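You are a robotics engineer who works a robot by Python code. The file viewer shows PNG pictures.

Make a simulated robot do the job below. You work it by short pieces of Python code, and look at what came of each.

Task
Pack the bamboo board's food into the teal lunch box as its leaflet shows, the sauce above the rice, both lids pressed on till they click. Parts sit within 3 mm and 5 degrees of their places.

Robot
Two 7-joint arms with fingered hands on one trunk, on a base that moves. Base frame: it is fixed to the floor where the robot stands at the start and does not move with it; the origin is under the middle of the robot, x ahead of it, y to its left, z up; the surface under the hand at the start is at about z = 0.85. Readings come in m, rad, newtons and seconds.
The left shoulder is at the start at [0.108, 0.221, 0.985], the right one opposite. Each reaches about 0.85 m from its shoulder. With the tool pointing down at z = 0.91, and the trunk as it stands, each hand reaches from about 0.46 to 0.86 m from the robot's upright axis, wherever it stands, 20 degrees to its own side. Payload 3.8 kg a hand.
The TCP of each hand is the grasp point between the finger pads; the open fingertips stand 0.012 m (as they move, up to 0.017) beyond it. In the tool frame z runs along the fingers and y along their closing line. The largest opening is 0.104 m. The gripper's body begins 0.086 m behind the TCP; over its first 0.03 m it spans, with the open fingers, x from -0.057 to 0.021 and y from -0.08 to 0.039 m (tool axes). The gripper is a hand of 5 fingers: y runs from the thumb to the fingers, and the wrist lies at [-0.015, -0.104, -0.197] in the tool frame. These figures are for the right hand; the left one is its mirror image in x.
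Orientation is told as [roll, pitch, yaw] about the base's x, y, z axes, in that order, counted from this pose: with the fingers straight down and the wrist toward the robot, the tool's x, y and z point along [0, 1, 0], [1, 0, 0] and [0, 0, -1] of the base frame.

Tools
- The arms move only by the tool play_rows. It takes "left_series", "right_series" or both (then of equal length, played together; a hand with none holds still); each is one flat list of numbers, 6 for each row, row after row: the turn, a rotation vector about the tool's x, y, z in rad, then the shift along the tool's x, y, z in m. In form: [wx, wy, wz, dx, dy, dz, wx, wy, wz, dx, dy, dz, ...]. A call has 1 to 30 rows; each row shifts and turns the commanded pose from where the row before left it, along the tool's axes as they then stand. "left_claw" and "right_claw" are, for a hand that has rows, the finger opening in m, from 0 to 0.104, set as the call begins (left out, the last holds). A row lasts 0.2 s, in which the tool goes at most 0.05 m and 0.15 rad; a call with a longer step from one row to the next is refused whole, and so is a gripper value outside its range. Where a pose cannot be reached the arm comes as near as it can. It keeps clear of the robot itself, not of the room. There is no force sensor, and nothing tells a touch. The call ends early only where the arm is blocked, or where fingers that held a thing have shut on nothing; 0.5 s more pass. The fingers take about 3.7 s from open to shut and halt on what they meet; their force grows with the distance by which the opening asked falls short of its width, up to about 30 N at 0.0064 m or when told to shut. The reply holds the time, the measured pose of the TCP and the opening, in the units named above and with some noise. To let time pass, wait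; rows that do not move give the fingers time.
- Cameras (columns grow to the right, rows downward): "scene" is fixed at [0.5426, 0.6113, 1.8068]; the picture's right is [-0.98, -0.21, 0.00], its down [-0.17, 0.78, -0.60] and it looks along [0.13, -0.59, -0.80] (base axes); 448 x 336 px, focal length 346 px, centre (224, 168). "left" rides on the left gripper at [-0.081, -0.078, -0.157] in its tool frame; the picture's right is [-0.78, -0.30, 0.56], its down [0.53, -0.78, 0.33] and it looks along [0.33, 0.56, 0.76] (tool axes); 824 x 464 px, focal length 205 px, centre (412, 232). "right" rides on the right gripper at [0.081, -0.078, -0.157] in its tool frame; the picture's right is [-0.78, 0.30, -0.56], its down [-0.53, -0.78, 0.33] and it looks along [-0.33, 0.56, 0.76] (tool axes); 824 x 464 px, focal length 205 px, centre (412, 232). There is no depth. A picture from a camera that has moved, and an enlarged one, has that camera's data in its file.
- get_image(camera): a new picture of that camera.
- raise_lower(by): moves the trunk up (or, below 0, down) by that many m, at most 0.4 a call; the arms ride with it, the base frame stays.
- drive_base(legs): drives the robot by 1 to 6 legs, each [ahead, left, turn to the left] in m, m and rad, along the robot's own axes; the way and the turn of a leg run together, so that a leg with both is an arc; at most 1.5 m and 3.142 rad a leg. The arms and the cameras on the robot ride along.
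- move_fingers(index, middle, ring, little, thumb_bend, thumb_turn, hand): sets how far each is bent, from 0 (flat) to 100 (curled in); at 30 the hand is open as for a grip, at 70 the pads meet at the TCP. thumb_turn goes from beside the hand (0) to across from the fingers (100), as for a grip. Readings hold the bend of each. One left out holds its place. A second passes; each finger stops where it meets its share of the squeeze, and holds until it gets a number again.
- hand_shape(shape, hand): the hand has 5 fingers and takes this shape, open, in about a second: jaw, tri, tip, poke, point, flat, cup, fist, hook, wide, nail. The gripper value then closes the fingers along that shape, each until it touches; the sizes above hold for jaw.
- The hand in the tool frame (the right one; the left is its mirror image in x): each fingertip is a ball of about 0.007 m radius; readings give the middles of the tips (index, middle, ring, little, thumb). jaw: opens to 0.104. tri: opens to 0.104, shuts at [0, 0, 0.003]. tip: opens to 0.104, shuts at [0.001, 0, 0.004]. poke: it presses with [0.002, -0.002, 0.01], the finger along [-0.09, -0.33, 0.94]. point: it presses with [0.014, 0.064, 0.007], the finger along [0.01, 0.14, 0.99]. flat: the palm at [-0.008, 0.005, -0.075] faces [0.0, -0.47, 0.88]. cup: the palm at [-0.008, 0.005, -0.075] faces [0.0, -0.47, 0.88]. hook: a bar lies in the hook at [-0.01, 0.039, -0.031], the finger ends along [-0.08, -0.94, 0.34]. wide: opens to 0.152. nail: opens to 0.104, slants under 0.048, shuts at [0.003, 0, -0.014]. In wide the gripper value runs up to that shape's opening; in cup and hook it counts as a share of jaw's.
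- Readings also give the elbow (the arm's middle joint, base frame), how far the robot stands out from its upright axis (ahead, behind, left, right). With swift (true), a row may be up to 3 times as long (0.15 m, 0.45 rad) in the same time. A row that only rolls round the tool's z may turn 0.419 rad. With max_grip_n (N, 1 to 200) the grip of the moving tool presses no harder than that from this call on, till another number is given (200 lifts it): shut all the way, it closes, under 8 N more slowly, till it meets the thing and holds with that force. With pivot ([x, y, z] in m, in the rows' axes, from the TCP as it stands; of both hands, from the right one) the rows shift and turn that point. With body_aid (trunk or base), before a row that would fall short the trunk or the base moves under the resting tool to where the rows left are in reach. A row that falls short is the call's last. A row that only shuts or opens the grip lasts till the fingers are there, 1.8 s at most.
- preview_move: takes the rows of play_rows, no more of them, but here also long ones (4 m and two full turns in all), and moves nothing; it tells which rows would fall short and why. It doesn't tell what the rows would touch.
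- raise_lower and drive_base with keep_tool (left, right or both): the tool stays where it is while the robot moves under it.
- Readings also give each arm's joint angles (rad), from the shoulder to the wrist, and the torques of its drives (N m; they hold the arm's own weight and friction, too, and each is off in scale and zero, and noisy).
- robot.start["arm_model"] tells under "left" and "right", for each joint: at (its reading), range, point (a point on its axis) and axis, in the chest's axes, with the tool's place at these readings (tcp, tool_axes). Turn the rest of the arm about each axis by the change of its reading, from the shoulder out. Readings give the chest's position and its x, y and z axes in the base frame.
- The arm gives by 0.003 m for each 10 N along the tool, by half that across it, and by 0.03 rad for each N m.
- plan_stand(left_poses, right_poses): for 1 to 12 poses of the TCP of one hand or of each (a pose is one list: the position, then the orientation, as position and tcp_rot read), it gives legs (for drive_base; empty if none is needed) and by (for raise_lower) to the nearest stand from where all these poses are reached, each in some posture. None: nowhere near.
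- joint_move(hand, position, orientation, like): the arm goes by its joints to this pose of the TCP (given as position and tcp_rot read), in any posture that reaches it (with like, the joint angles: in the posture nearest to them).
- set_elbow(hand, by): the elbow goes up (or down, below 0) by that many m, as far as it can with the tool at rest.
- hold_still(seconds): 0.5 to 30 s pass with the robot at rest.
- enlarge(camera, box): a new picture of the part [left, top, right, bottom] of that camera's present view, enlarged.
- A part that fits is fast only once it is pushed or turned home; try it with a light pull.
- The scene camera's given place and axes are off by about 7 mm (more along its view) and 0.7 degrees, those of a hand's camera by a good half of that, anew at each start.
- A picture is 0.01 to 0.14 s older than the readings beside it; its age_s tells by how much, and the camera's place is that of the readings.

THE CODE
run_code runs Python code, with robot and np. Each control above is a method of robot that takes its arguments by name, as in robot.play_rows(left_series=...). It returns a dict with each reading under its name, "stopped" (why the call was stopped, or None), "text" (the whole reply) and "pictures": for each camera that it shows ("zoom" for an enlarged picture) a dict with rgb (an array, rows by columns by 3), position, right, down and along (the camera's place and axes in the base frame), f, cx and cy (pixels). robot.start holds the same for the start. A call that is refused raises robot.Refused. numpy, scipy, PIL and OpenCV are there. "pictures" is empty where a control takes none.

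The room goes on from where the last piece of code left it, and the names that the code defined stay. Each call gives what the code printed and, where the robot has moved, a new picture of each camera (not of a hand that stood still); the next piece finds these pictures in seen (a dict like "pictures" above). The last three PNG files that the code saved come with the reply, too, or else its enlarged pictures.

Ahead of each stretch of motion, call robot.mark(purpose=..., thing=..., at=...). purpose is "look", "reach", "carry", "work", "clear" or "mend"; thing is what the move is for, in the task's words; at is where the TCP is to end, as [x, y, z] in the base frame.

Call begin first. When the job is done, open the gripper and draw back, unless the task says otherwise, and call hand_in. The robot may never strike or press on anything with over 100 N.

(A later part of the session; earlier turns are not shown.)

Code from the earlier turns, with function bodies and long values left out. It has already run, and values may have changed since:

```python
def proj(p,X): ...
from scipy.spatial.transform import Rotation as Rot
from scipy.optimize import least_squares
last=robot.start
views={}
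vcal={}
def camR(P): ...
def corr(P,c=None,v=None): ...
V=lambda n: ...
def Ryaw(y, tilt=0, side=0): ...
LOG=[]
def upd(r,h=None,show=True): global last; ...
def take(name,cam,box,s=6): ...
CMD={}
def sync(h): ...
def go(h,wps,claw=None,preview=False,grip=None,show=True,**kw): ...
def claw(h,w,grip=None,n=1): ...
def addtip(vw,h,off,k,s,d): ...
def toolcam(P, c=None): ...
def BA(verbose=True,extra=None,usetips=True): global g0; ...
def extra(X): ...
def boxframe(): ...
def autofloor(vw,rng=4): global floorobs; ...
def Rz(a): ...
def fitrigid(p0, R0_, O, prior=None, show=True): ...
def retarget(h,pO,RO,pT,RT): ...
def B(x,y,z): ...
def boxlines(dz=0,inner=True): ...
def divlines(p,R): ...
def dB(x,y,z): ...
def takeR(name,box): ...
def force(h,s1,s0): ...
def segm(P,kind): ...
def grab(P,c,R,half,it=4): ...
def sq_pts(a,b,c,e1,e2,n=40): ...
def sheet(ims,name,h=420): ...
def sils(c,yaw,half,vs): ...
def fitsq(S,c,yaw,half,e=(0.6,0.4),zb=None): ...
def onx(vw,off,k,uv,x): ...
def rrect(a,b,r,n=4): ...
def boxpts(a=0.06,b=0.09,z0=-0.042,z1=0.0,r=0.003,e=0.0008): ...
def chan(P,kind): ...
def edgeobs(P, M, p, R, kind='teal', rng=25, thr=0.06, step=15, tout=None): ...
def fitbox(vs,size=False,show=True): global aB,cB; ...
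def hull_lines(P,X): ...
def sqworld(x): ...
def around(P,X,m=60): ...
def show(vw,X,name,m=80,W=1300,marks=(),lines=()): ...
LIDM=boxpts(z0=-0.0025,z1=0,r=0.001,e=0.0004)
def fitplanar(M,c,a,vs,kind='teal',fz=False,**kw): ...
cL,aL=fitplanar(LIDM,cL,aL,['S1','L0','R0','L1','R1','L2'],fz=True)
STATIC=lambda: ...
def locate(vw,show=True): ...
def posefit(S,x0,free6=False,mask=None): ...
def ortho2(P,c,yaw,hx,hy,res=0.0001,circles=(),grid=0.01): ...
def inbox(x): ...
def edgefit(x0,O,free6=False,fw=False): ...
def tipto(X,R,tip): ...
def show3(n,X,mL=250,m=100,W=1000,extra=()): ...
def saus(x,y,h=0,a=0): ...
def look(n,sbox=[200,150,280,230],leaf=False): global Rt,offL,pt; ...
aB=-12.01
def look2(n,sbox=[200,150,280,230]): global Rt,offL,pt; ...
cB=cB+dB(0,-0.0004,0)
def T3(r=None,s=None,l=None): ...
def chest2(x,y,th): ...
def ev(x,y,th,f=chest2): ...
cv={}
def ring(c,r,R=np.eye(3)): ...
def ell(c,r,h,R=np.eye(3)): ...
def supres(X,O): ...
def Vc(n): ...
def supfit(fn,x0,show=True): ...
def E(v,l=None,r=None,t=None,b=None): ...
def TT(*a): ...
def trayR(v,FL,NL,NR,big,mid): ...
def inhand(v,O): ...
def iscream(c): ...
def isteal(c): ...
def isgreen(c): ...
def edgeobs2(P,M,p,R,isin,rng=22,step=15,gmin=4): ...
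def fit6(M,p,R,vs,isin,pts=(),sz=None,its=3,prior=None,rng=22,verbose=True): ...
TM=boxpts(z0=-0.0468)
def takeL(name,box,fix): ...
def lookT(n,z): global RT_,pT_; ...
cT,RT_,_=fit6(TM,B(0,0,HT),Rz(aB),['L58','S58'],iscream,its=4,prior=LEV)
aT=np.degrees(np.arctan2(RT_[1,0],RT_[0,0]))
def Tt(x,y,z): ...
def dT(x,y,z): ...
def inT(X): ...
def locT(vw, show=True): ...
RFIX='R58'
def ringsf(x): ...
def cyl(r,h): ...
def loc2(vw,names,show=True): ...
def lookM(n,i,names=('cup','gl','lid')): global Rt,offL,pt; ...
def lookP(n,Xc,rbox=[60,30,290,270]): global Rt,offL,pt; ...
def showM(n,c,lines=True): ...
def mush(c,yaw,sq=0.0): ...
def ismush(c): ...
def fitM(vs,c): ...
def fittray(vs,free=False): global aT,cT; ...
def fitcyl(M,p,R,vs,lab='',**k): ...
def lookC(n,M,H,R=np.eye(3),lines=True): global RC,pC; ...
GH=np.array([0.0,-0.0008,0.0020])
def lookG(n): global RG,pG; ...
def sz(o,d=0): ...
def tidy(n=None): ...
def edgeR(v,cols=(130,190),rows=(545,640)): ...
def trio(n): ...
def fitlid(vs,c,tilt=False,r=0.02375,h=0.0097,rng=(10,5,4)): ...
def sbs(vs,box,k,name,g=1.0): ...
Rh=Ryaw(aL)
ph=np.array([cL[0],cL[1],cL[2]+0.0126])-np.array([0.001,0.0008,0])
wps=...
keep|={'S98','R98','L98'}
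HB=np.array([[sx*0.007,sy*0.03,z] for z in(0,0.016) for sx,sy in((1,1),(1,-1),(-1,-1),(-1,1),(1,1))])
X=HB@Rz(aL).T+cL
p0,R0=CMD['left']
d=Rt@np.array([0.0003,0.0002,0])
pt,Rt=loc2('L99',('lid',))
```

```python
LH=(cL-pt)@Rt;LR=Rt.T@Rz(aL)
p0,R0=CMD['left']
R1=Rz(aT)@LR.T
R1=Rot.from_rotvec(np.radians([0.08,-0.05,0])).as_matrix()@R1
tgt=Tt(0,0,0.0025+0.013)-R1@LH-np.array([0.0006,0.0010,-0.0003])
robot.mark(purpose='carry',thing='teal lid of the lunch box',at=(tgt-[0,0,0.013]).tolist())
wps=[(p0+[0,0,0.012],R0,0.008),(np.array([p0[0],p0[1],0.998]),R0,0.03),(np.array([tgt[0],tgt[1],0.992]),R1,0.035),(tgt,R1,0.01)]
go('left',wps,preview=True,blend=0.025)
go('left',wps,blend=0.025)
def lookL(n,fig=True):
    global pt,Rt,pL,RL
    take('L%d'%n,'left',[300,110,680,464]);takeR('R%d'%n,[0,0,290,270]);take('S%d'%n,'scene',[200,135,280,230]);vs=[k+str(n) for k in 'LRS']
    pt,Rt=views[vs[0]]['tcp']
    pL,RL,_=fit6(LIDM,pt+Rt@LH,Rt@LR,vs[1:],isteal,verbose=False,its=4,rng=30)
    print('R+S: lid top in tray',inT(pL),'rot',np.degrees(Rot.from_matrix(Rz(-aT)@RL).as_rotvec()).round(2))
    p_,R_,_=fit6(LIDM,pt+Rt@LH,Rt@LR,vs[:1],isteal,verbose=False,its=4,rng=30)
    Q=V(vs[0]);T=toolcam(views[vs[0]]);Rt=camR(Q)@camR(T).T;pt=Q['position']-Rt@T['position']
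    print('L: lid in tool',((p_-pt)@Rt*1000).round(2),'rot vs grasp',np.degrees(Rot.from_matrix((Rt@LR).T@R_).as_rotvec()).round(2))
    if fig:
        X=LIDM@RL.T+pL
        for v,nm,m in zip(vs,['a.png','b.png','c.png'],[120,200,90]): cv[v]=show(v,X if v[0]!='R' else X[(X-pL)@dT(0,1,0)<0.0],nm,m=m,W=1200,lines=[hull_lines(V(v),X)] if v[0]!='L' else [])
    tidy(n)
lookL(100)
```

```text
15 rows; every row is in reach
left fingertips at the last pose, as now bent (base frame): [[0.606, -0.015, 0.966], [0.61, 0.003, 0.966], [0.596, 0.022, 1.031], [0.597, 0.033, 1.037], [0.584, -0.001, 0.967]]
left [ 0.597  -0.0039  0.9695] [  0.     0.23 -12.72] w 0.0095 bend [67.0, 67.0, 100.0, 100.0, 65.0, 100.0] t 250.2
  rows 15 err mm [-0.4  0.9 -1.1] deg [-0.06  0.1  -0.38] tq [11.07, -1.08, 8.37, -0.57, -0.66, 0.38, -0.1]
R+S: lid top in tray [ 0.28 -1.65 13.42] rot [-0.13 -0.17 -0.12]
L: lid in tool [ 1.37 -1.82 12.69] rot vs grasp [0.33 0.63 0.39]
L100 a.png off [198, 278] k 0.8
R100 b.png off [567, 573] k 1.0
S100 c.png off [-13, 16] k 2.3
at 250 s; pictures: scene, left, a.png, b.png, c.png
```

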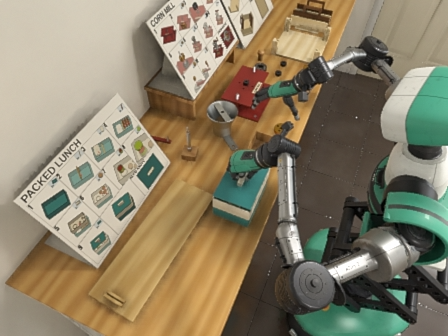

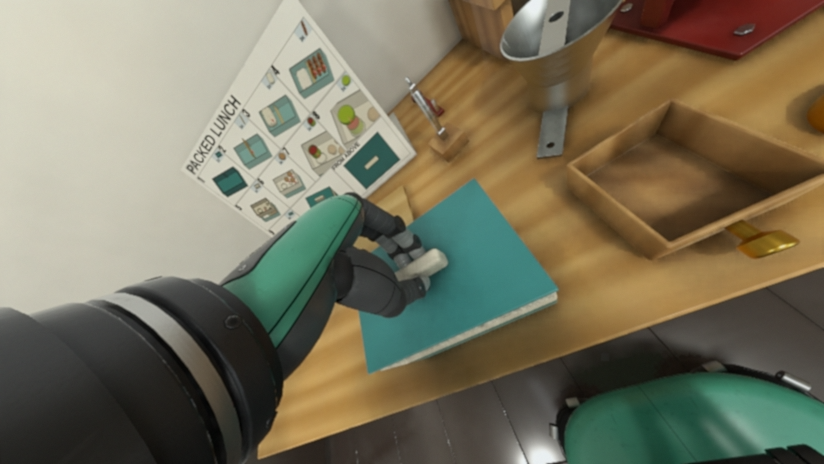

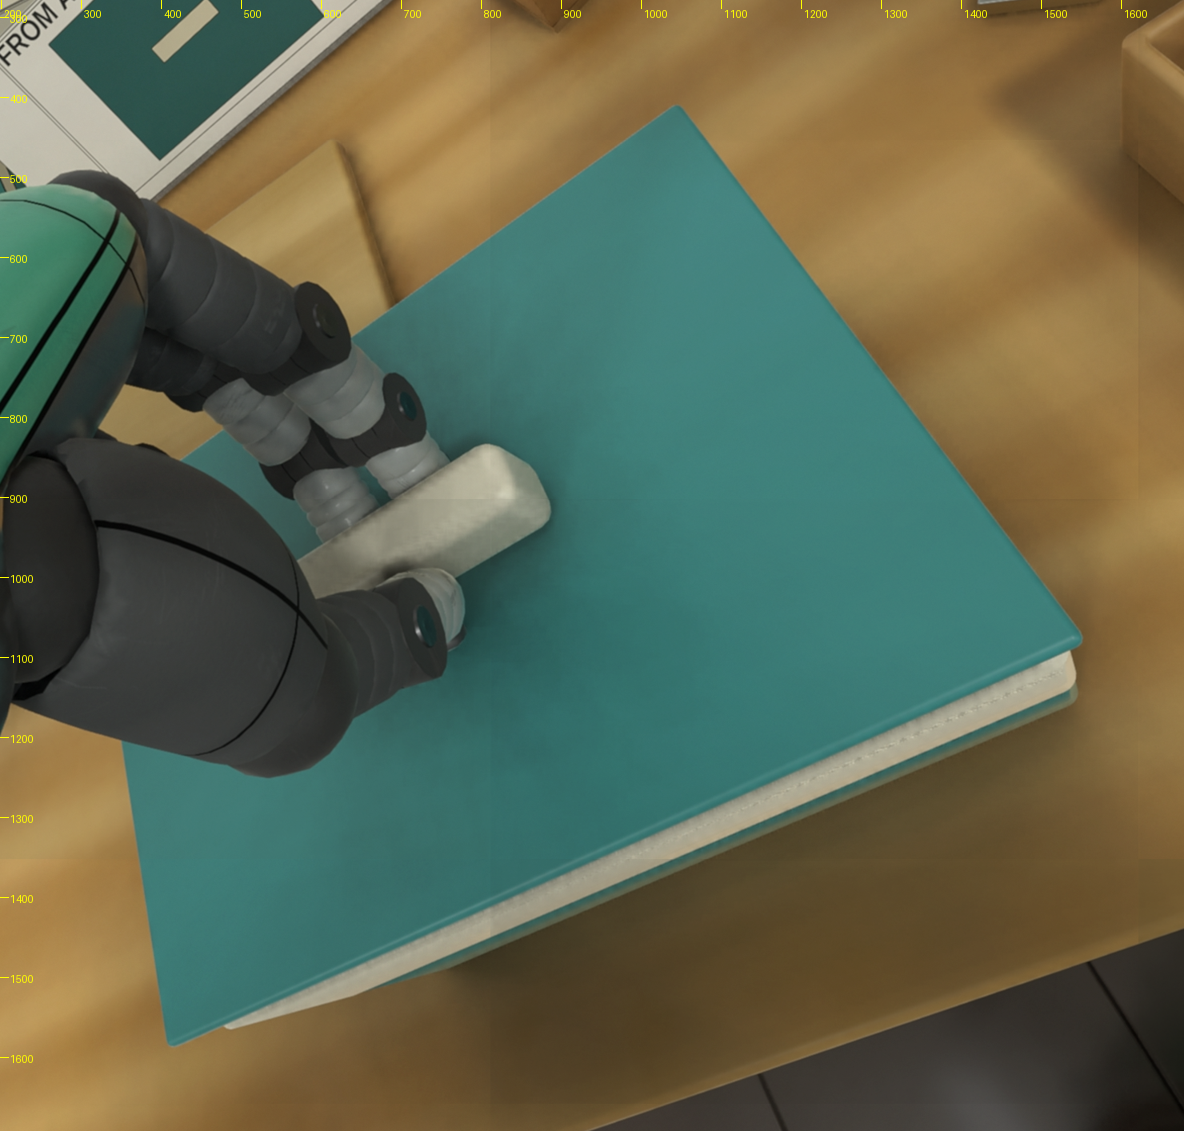

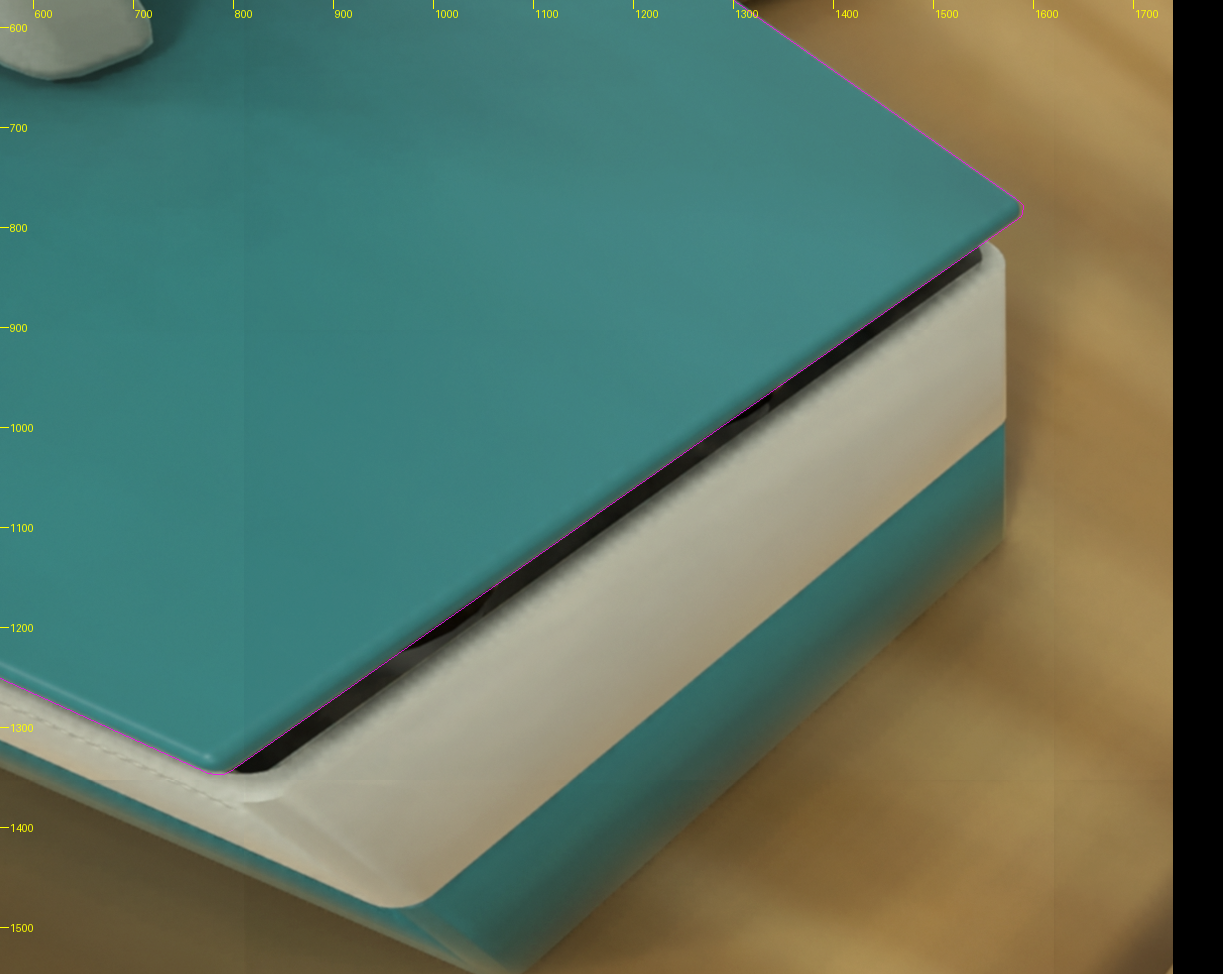

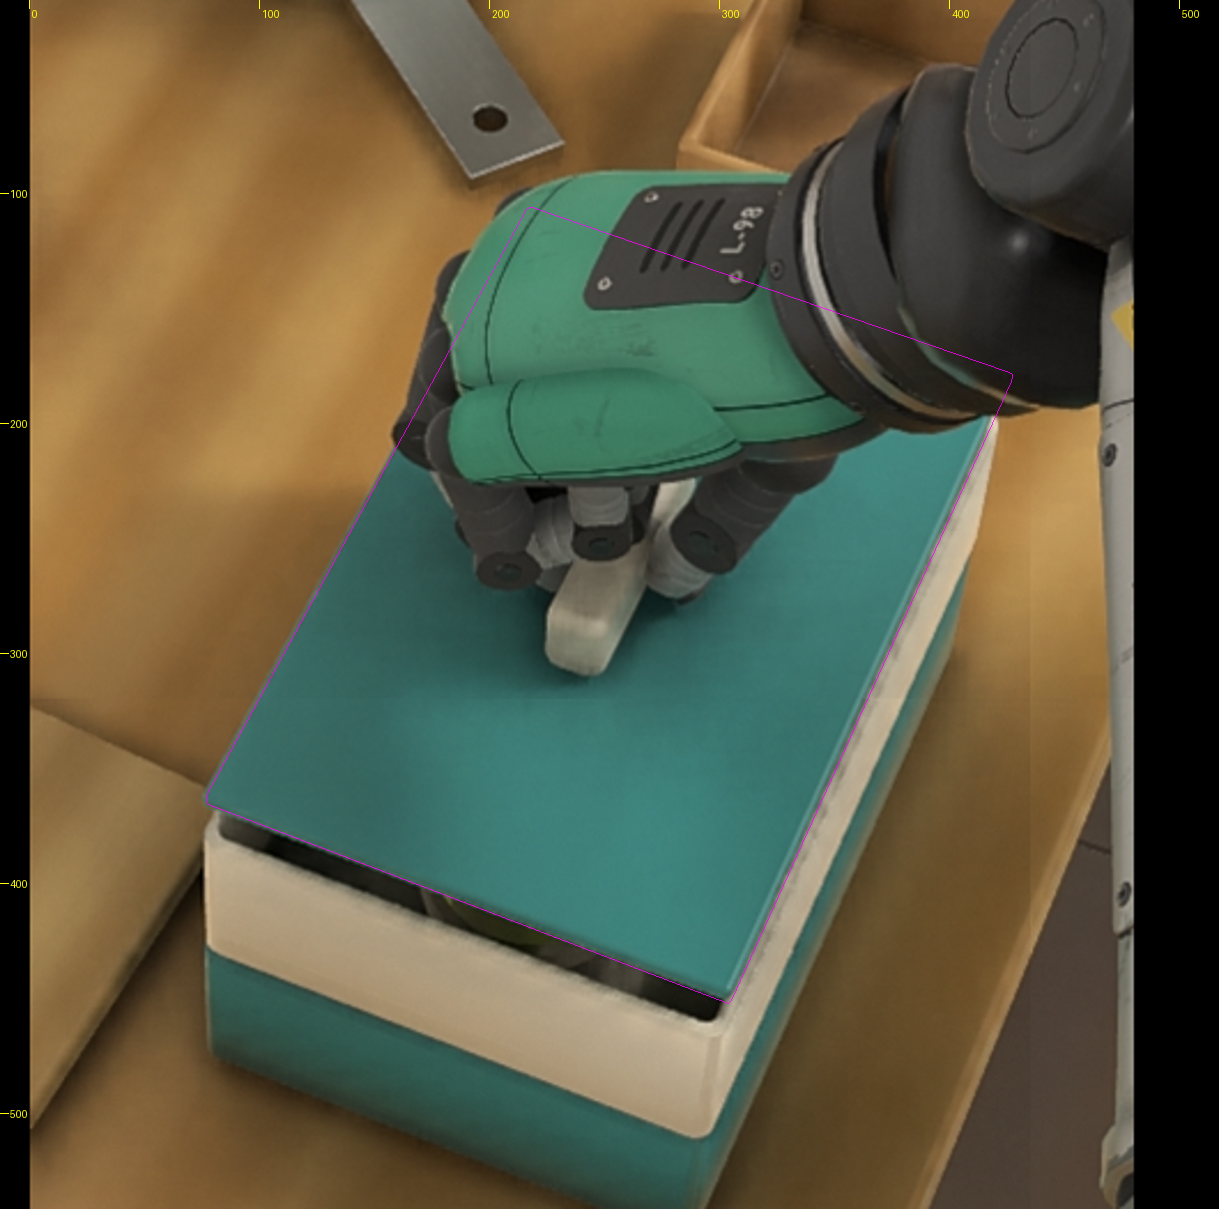

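```python
p0,R0=CMD['left']
go('left',[(p0+dT(-0.0002,0.0012,-0.0048),Rz(0.08)@R0,0.004)])
S1=LOG[-1];print('F',force('left',LOG[-1],LOG[-2]))
lookL(101)
```

```text
left [ 0.5975 -0.003   0.9663] [  0.     0.23 -12.72] w 0.0095 bend [67.0, 67.0, 100.0, 100.0, 65.0, 100.0] t 250.9
  rows 2 err mm [0.  0.6 0.5] deg [-0.06  0.1  -0.46] tq [11.31, -0.96, 8.44, -0.47, -0.71, 0.37, -0.05]
F [ 0.057  -0.0844 -0.3607]
R+S: lid top in tray [-0.46 -0.93  9.41] rot [ 0.01 -0.07 -0.1 ]
L: lid in tool [ 1.38 -1.8  12.73] rot vs grasp [0.35 0.65 0.34]
L101 a.png off [201, 283] k 0.8
R101 b.png off [571, 592] k 1.0
S101 c.png off [-12, 22] k 2.3
at 251 s; pictures: scene, left, a.png, b.png, c.png
```

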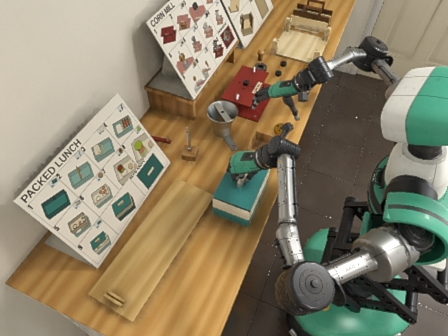

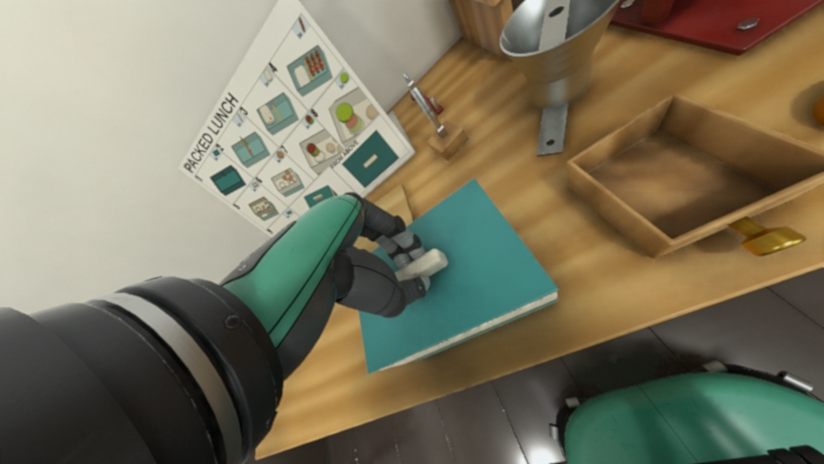

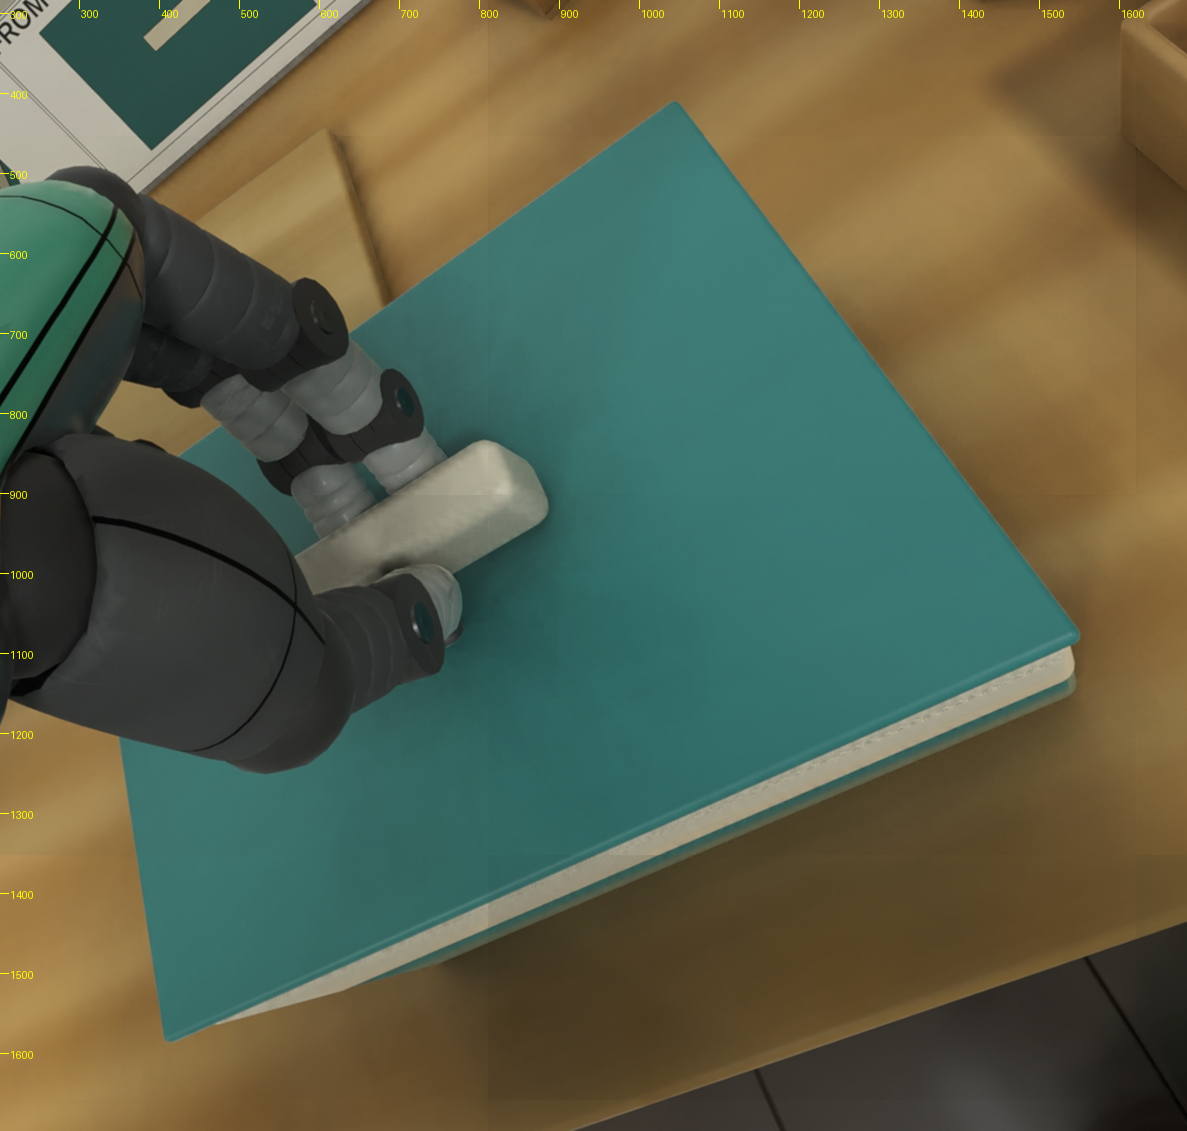

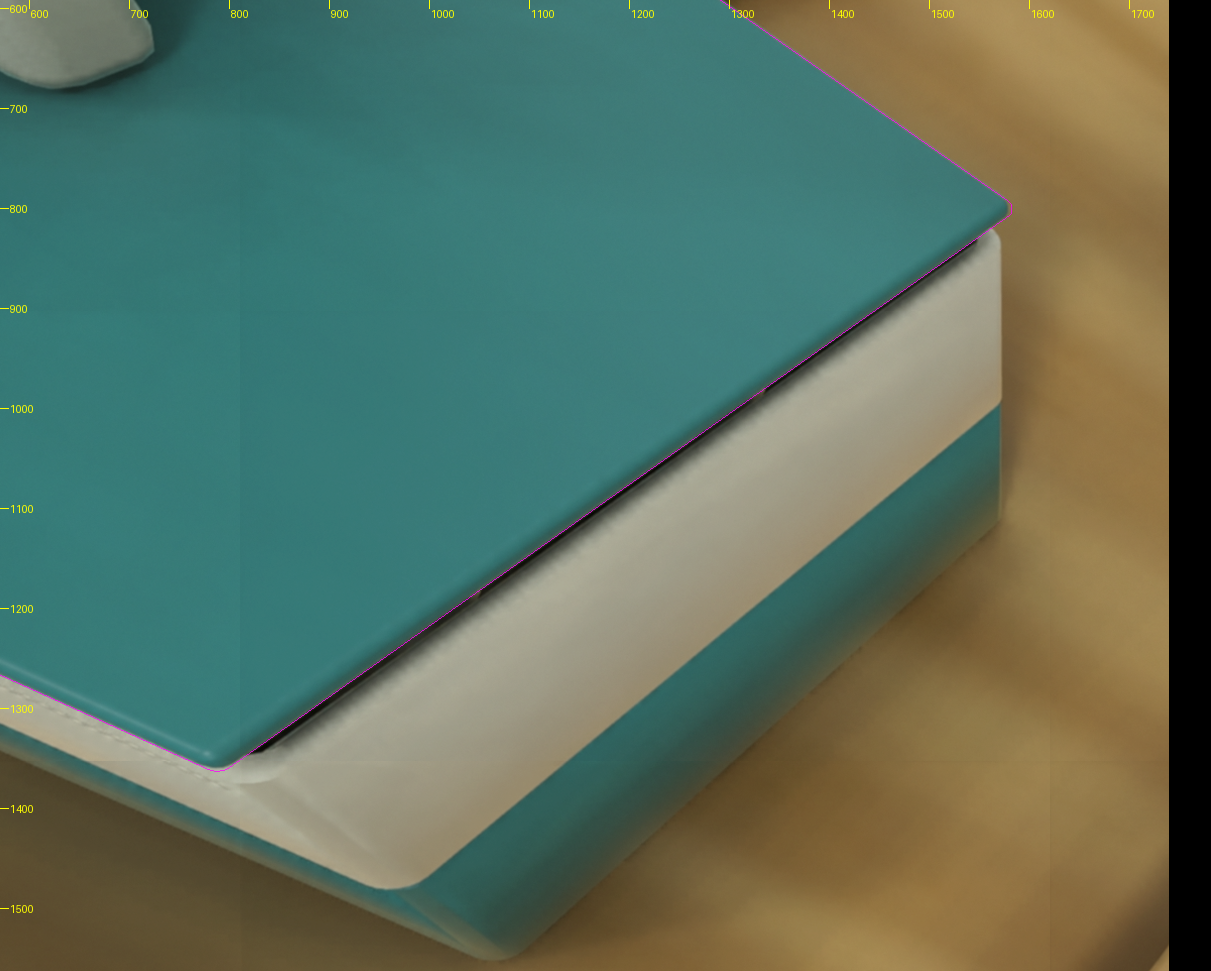

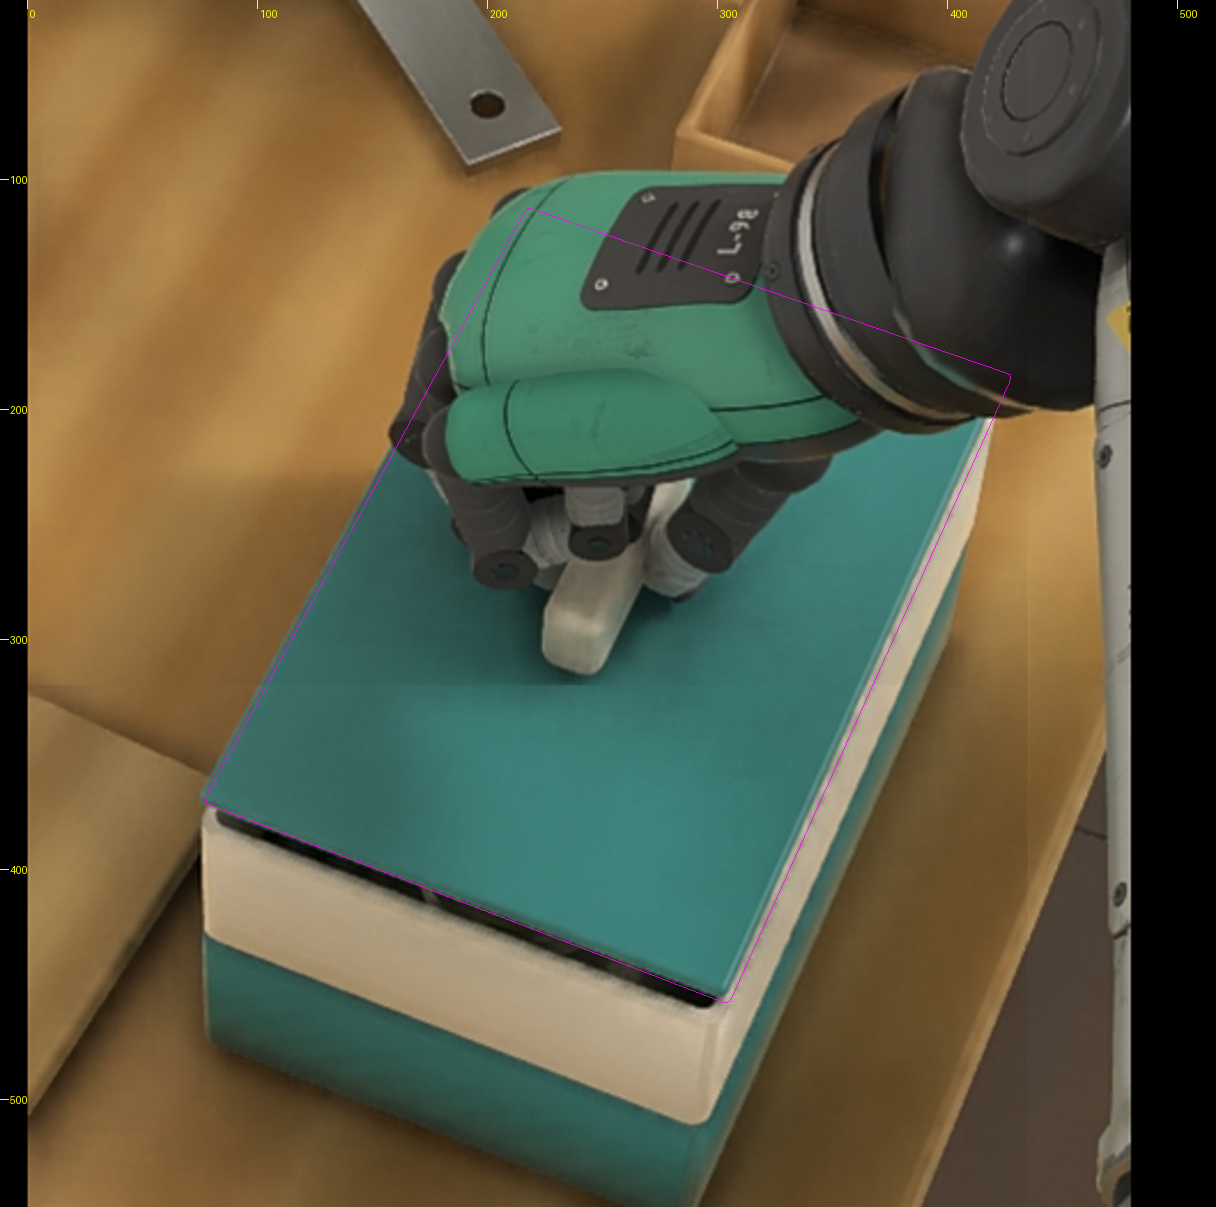

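```python
def locR(vw):
    P0=views[vw];x0=vcal[RFIX].copy();vcal[vw]=x0.copy()
    for it in range(3):
        e=edgeobs2(V(vw),TM,cT,Rz(aT),iscream,rng=12 if it<2 else 5,step=15);X_=e[0]@Rz(aT).T+cT
        s=least_squares(lambda x:np.r_[(x-x0)/np.array([.0006]*3+[.0004]*3),((proj(corr(P0,None,x),X_)-e[1])*e[2]).sum(1)],vcal[vw],x_scale=0.001,loss='cauchy',f_scale=2);vcal[vw]=s.x
    print(vw,'n',len(s.fun),'mad',np.median(abs(s.fun)).round(2),'d',((s.x-x0)*1000).round(2))
for n in (98,100,101):
    locR('R%d'%n)
    c_,R_,_=fit6(TM,cT,Rz(aT),['S%d'%n],iscream,prior=[1,1,1e-7,1e-7,1e-7,1],verbose=False,rng=6);print(' tray by scene',inT(c_),np.degrees(np.arctan2(R_[1,0],R_[0,0]))-aT)
    if n>98:
        p_,R_=views['L%d'%n]['tcp']
        p_,R_,M_=fit6(LIDM,p_+R_@LH,R_@LR,['R%d'%n,'S%d'%n],isteal,its=4,rng=30)
        print(' lid',inT(p_),np.degrees(Rot.from_matrix(Rz(-aT)@R_).as_rotvec()).round(2))
        p_,R_,M_=fit6(LIDM,p_,R_,['R%d'%n,'S%d'%n],isteal,its=3,rng=10,sz=[1e-3,1e-3,1e-7])
        print(' lid',inT(p_),np.degrees(Rot.from_matrix(Rz(-aT)@R_).as_rotvec()).round(2))
tidy()
```

```text
R98 n 116 mad 0.14 d [ 0.13  0.03  0.16  0.    0.05 -0.02]
 tray by scene [ 0.7   0.24 -0.  ] -0.20937901875716847
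R100 n 81 mad 0.11 d [-0.14  0.01  0.05 -0.34  0.04  0.43]
 tray by scene [0.62 0.25 0.  ] -0.13480619357144796
n [78, 46] mad 0.21 size [120.  180.    2.5] in box [-1.12 -3.08 59.85] [-0.03 -0.02 -0.33]
 lid [ 0.29 -1.63 13.18] [-0.03 -0.02 -0.06]
n [78, 47] mad 0.18 size [121.3 178.6   2.5] in box [-0.5  -2.94 58.5 ] [ 0.19  0.31 -0.17]
 lid [ 0.92 -1.49 11.83] [0.19 0.31 0.09]
R101 n 81 mad 0.14 d [-0.17  0.07  0.11 -0.31  0.01  0.46]
 tray by scene [0.63 0.28 0.  ] -0.13624908427516935
n [78, 45] mad 0.44 size [120.  180.    2.5] in box [-1.81 -2.39 55.84] [ 0.12  0.07 -0.3 ]
 lid [-0.4  -0.94  9.18] [ 0.12  0.07 -0.04]
n [81, 48] mad 0.25 size [122.1 176.6   2.5] in box [-0.55 -2.48 52.71] [ 0.21  0.23 -0.2 ]
 lid [ 0.86 -1.03  6.05] [0.21 0.23 0.06]
at 251 s; pictures: none, as the robot has not moved
```

```python
def locS(vw):
    P0=views[vw];vcal[vw]=np.zeros(6)
    c_,R_,_=fit6(TM,cT,Rz(aT),[vw],iscream,prior=[1,1,1e-7,1e-7,1e-7,1],verbose=False,rng=6)
    dR=Rz(aT)@R_.T;X_=np.vstack([TM,TM+[0,0,0.03]])[::3];u=proj(V(vw),X_@R_.T+c_)
    s=least_squares(lambda x:np.r_[x*1.0,(proj(corr(P0,None,x),X_@Rz(aT).T+cT)-u).ravel()],np.zeros(6),x_scale=0.001);vcal[vw]=s.x
def fitL(n):
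    global pL,RL
    locR('R%d'%n);locS('S%d'%n)
    p_,R_=views['L%d'%n]['tcp']
    pL,RL,_=fit6(LIDM,p_+R_@LH,R_@LR,['R%d'%n,'S%d'%n],isteal,its=4,rng=30)
    print(' LID',inT(pL),np.degrees(Rot.from_matrix(Rz(-aT)@RL).as_rotvec()).round(2))
    for k in 'RS':
        p_,R_,_=fit6(LIDM,pL,RL,[k+str(n)],isteal,its=2,rng=8,prior=[1,1,1e-7,1e-7,1e-7,1],verbose=False);print('   ',k,inT(p_),np.degrees(Rot.from_matrix(Rz(-aT)@R_).as_rotvec()).round(2))
for n in(100,101): fitL(n)
X=LIDM@RL.T+pL;XT=TM@Rz(aT).T+cT
cv['S101']=show('S101',X[(X-pL)@dT(0,1,0)>0],'c.png',m=90,W=1400,lines=[hull_lines(V('S101'),X),hull_lines(V('S101'),XT)])
cv['R101']=show('R101',X[(X-pL)@dT(0,1,0)<0],'b.png',m=250,W=1400,lines=[hull_lines(V('R101'),X),hull_lines(V('R101'),XT)])
tidy()
```

```text
R100 n 81 mad 0.11 d [-0.14  0.01  0.05 -0.34  0.04  0.43]
n [78, 46] mad 0.25 size [120.  180.    2.5] in box [-1.29 -3.2  60.19] [ 0.03  0.15 -0.22]
 LID [ 0.12 -1.75 13.53] [0.03 0.15 0.05]
    R [ 0.15 -1.76 13.53] [0.03 0.15 0.03]
    S [-0.2  -1.57 13.53] [0.03 0.15 0.03]
R101 n 81 mad 0.14 d [-0.17  0.07  0.11 -0.31  0.01  0.46]
n [79, 45] mad 0.42 size [120.  180.    2.5] in box [-1.88 -2.44 56.05] [ 0.18  0.16 -0.25]
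 LID [-0.47 -1.    9.38] [0.18 0.16 0.01]
    R [-0.51 -0.99  9.38] [0.18 0.16 0.04]
    S [ 0.08 -1.04  9.38] [0.18 0.16 0.16]
S101 c.png off [-13, 277] k 3.4
R101 b.png off [522, 541] k 1.1
at 251 s; pictures: c.png, b.png
```

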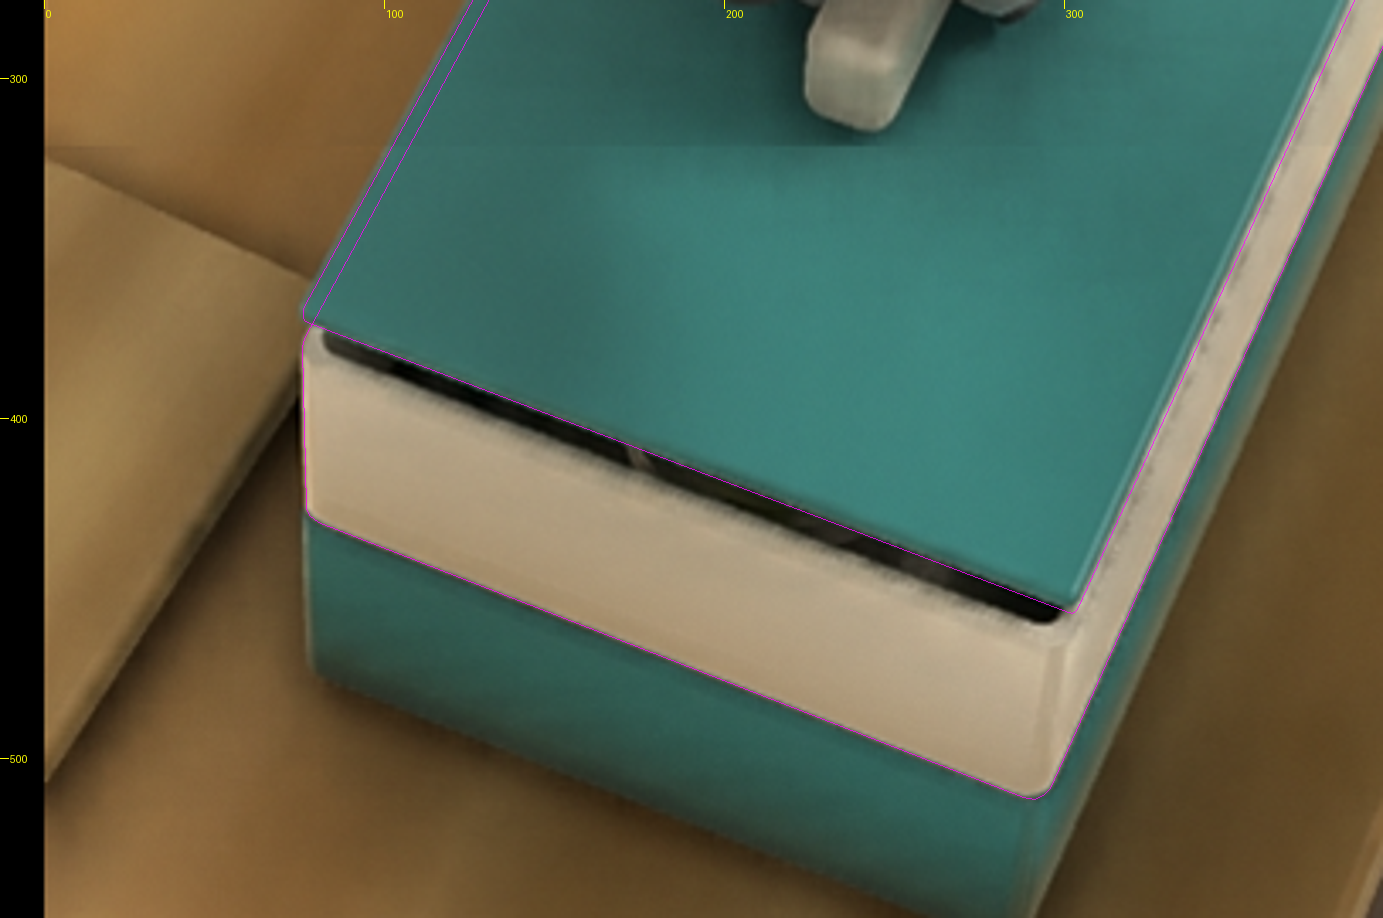

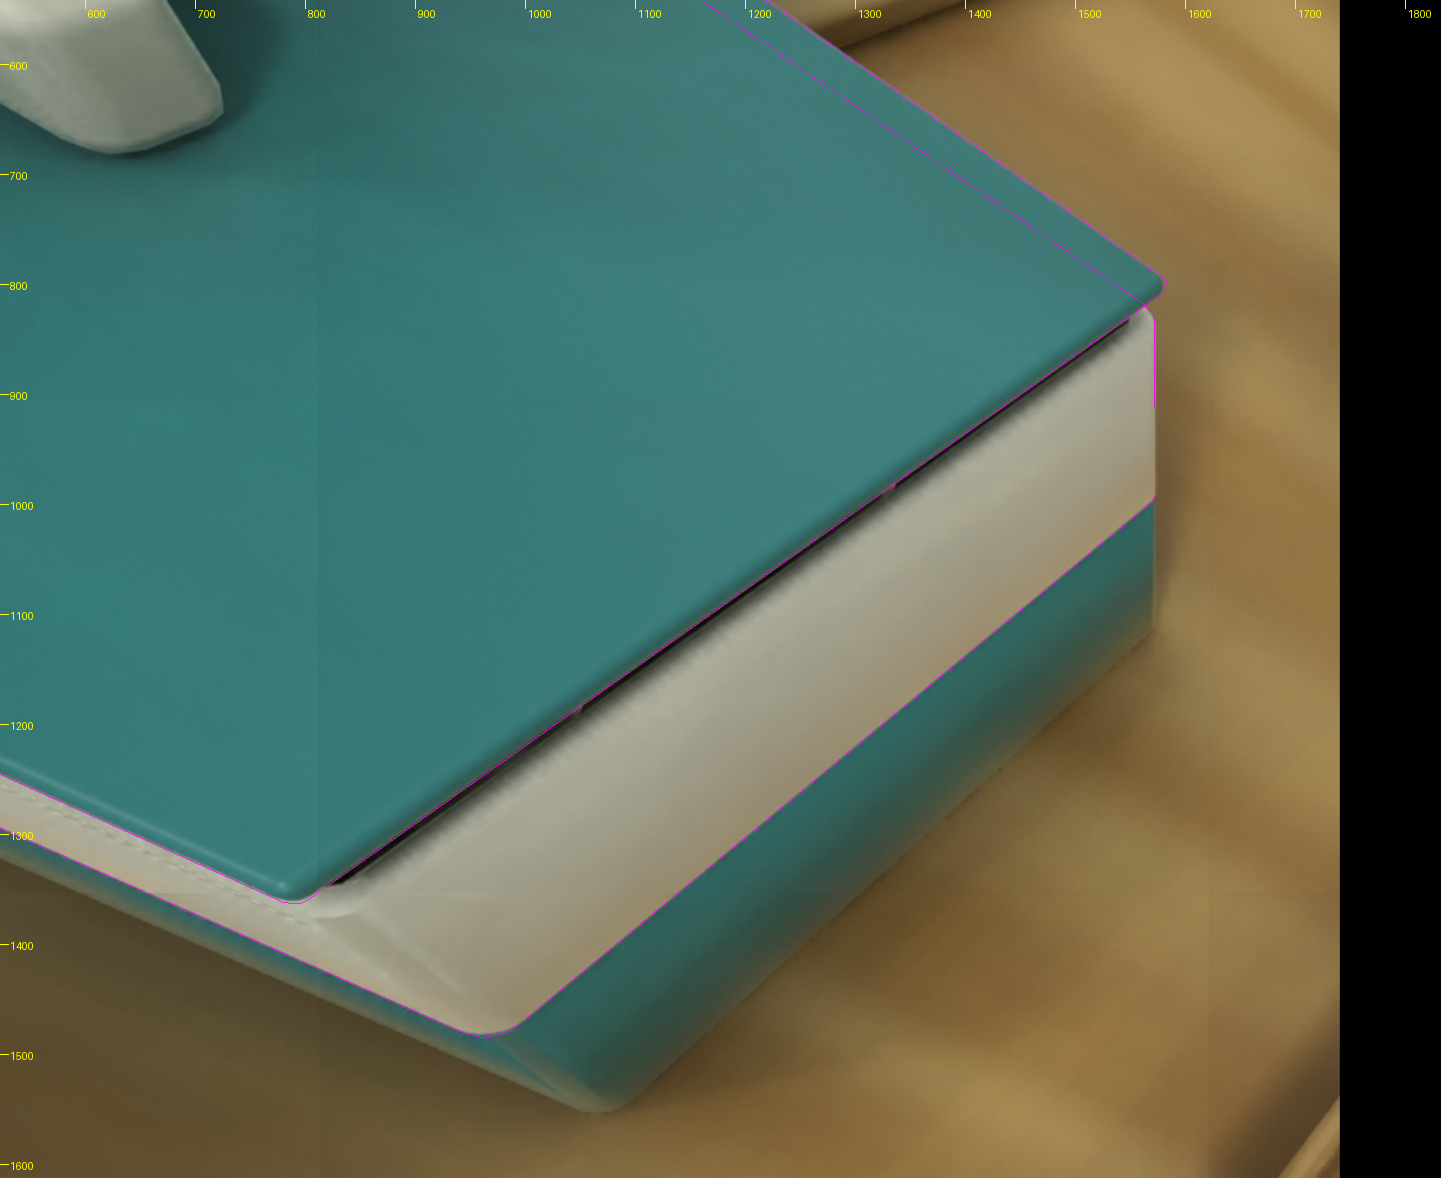

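```python
lookL(102,fig=False);fitL(102)
# left camera: register on the tray's near wall and fit the lid in the same picture
def fitLL(n):
    v='L%d'%n;locT(v)
    p_,R_=views[v]['true']
    p_,R_,_=fit6(LIDM,p_+R_@LH,R_@LR,[v],isteal,its=3,verbose=False);print('   L',inT(p_),np.degrees(Rot.from_matrix(Rz(-aT)@R_).as_rotvec()).round(2))
for n in(100,101,102): fitLL(n)
tidy()
```

```text
R+S: lid top in tray [-0.47 -0.93  9.41] rot [ 0.   -0.09 -0.1 ]
L: lid in tool [ 1.38 -1.81 12.72] rot vs grasp [0.34 0.66 0.34]
R102 n 81 mad 0.13 d [-0.17  0.07  0.11 -0.32  0.01  0.47]
n [79, 45] mad 0.46 size [120.  180.    2.5] in box [-1.88 -2.45 56.04] [ 0.17  0.16 -0.25]
 LID [-0.47 -1.    9.38] [0.17 0.16 0.01]
    R [-0.51 -1.    9.38] [0.17 0.16 0.04]
    S [ 0.08 -1.05  9.38] [0.17 0.16 0.16]
L100 n 54 mad 0.09 dv [-0.6 -0.2 -2.2  0.4 -1.2  0.1] tcp in tray [ 1.85 -2.64 27.47] -cmd [ 0.2 -1.5  3.8] [-0.06  0.04 -0.32]
   L [ 0.   -1.26 14.78] [0.35 0.63 0.15]
L101 n 52 mad 0.09 dv [-0.7 -0.  -2.3  1.  -0.7 -0.1] tcp in tray [ 1.24 -1.96 23.67] -cmd [-0.3 -0.7  0. ] [-0.09  0.06 -0.32]
   L [-0.59 -0.58 10.95] [0.34 0.66 0.11]
L102 n 52 mad 0.09 dv [-0.7  0.  -2.2  1.  -0.7 -0.1] tcp in tray [ 1.25 -1.96 23.67] -cmd [-0.3 -0.7  0. ] [-0.09  0.06 -0.32]
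   L [-0.59 -0.58 10.95] [0.33 0.66 0.1 ]
at 251 s; pictures: 3750_zoom.png, 3751_zoom.png, 3752_zoom.png
```

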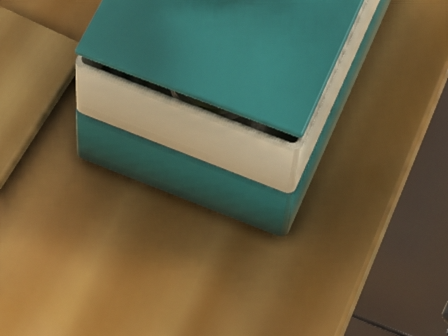

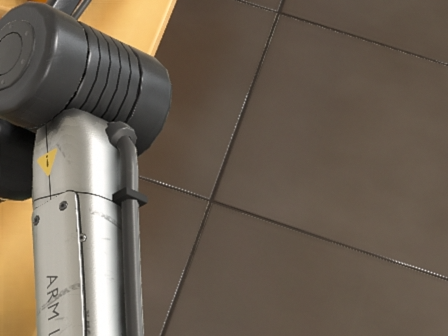

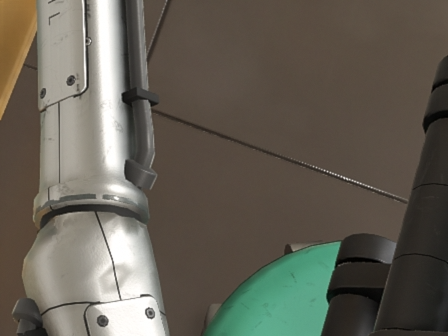

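```python
print([views[k+'102'].get('age_s') for k in 'LRS'])
upd(robot.hold_still(seconds=0.5),'left');S1=LOG[-1]
lookL(103,fig=False);fitL(103);fitLL(103);tidy(103)
X=LIDM@RL.T+pL
cv['S103']=show('S103',X[(X-pL)@dT(0,1,0)>0],'c.png',m=90,W=1000,lines=[hull_lines(V('S103'),X),hull_lines(V('S103'),XT)])
```

```text
[0.048, 0.048, 0.096]
left [ 0.5974 -0.003   0.9664] [  0.     0.23 -12.72] w 0.0097 bend [67.0, 67.0, 100.0, 100.0, 65.0, 100.0] t 251.4
R+S: lid top in tray [-0.37 -0.63  8.71] rot [-0.48 -0.23 -1.36]
L: lid in tool [ 1.58 -1.82 12.73] rot vs grasp [ 0.15  0.83 -0.76]
R103 n 81 mad 0.14 d [-0.17  0.05  0.1  -0.32  0.02  0.44]
n [78, 43] mad 0.27 size [120.  180.    2.5] in box [-1.97 -2.23 55.72] [-0.22  0.19 -1.4 ]
 LID [-0.56 -0.78  9.06] [-0.22  0.19 -1.13]
    R [-0.55 -0.79  9.06] [-0.22  0.19 -1.15]
    S [-0.5  -0.62  9.06] [-0.22  0.19 -0.84]
L103 n 53 mad 0.11 dv [-0.9  0.1 -1.9  0.8 -0.5  0.3] tcp in tray [ 1.18 -1.58 23.49] -cmd [-0.2 -0.3 -0.1] [-0.07  0.08 -0.33]
   L [-0.67  0.01 10.77] [ 0.16  0.85 -1.02]
S103 c.png off [-16, 275] k 2.5
at 251 s; pictures: scene, c.png
```

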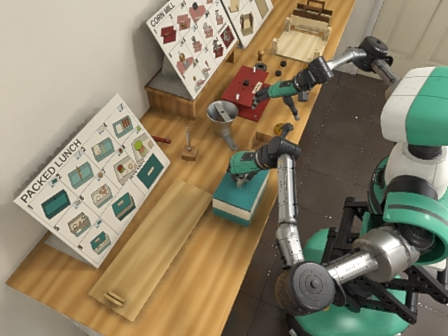

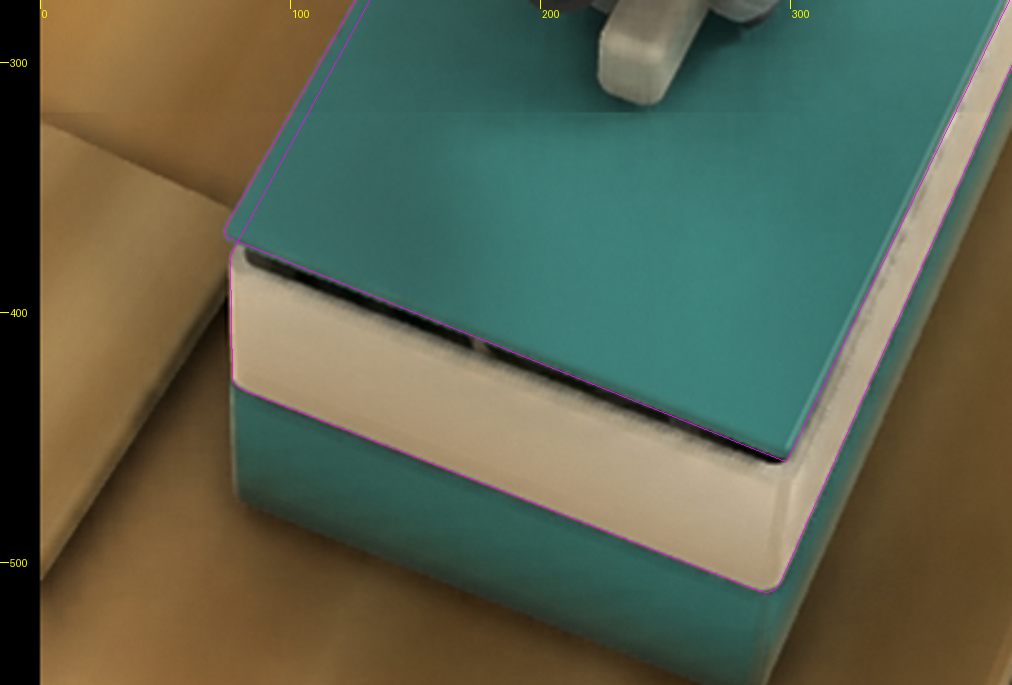

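```python
for l in LOG[-5:]: print(l['clock'],l['left_gripper_width'],np.array(l['left_fingertips'])[[0,1,4]].tolist())
upd(robot.hold_still(seconds=1.0),'left');print(last['left_fingertips'])
def lookL(n,fig=True):
    take('L%d'%n,'left',[300,110,680,464]);takeR('R%d'%n,[0,0,290,270]);take('S%d'%n,'scene',[200,135,280,230])
    fitL(n);fitLL(n)
    X=LIDM@RL.T+pL;XT=TM@Rz(aT).T+cT
    v='S%d'%n;cv[v]=show(v,X[(X-pL)@dT(0,1,0)>0],'c.png',m=90,W=1000,lines=[hull_lines(V(v),X)] if fig else [])
    v='R%d'%n;cv[v]=show(v,X[(X-pL)@dT(0,1,0)<0],'b.png',m=220,W=1200,lines=[hull_lines(V(v),X)] if fig else [])
    tidy(n)
lookL(104)
```

```text
245.3 0.0252 [[-0.008, 0.017, 0.0026], [0.0087, 0.0156, 0.0028], [0.0007, -0.0156, 0.0017]]
246.8 0.0096 [[-0.0086, 0.0107, 0.0041], [0.0085, 0.0111, 0.0045], [0.0004, -0.0137, 0.0029]]
250.2 0.0095 [[-0.0086, 0.0107, 0.0041], [0.0085, 0.0111, 0.0045], [0.0004, -0.0137, 0.0029]]
250.9 0.0095 [[-0.0086, 0.0107, 0.0041], [0.0085, 0.0111, 0.0045], [0.0004, -0.0137, 0.0029]]
251.4 0.0097 [[-0.0091, 0.0098, 0.0043], [0.0085, 0.0111, 0.0045], [0.0004, -0.0137, 0.0029]]
left [ 0.5974 -0.0031  0.9664] [  0.     0.23 -12.72] w 0.0097 bend [67.0, 67.0, 100.0, 100.0, 65.0, 100.0] t 252.4
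[[-0.0091, 0.0098, 0.0043], [0.0085, 0.0111, 0.0045], [0.0251, -0.0052, -0.0657], [0.0377, -0.0067, -0.0718], [0.0004, -0.0137, 0.0029]]
R104 n 81 mad 0.12 d [-0.14  0.02  0.07 -0.36  0.02  0.42]
n [79, 43] mad 0.23 size [120.  180.    2.5] in box [-1.98 -2.31 55.76] [-0.21  0.2  -1.41]
 LID [-0.57 -0.86  9.09] [-0.21  0.2  -1.14]
    R [-0.56 -0.87  9.09] [-0.21  0.2  -1.16]
    S [-0.51 -0.69  9.09] [-0.21  0.2  -0.88]
L104 n 54 mad 0.19 dv [-1.6  0.1 -1.1  0.3  0.7  2.1] tcp in tray [ 1.35 -0.02 22.03] -cmd [ 0.3  1.2 -1.6] [-0.03  0.11 -0.35]
   L [-0.52  1.58  9.31] [ 0.2   0.89 -1.03]
S104 c.png off [-15, 275] k 2.5
R104 b.png off [516, 581] k 0.9
at 252 s; pictures: scene, c.png, b.png
```

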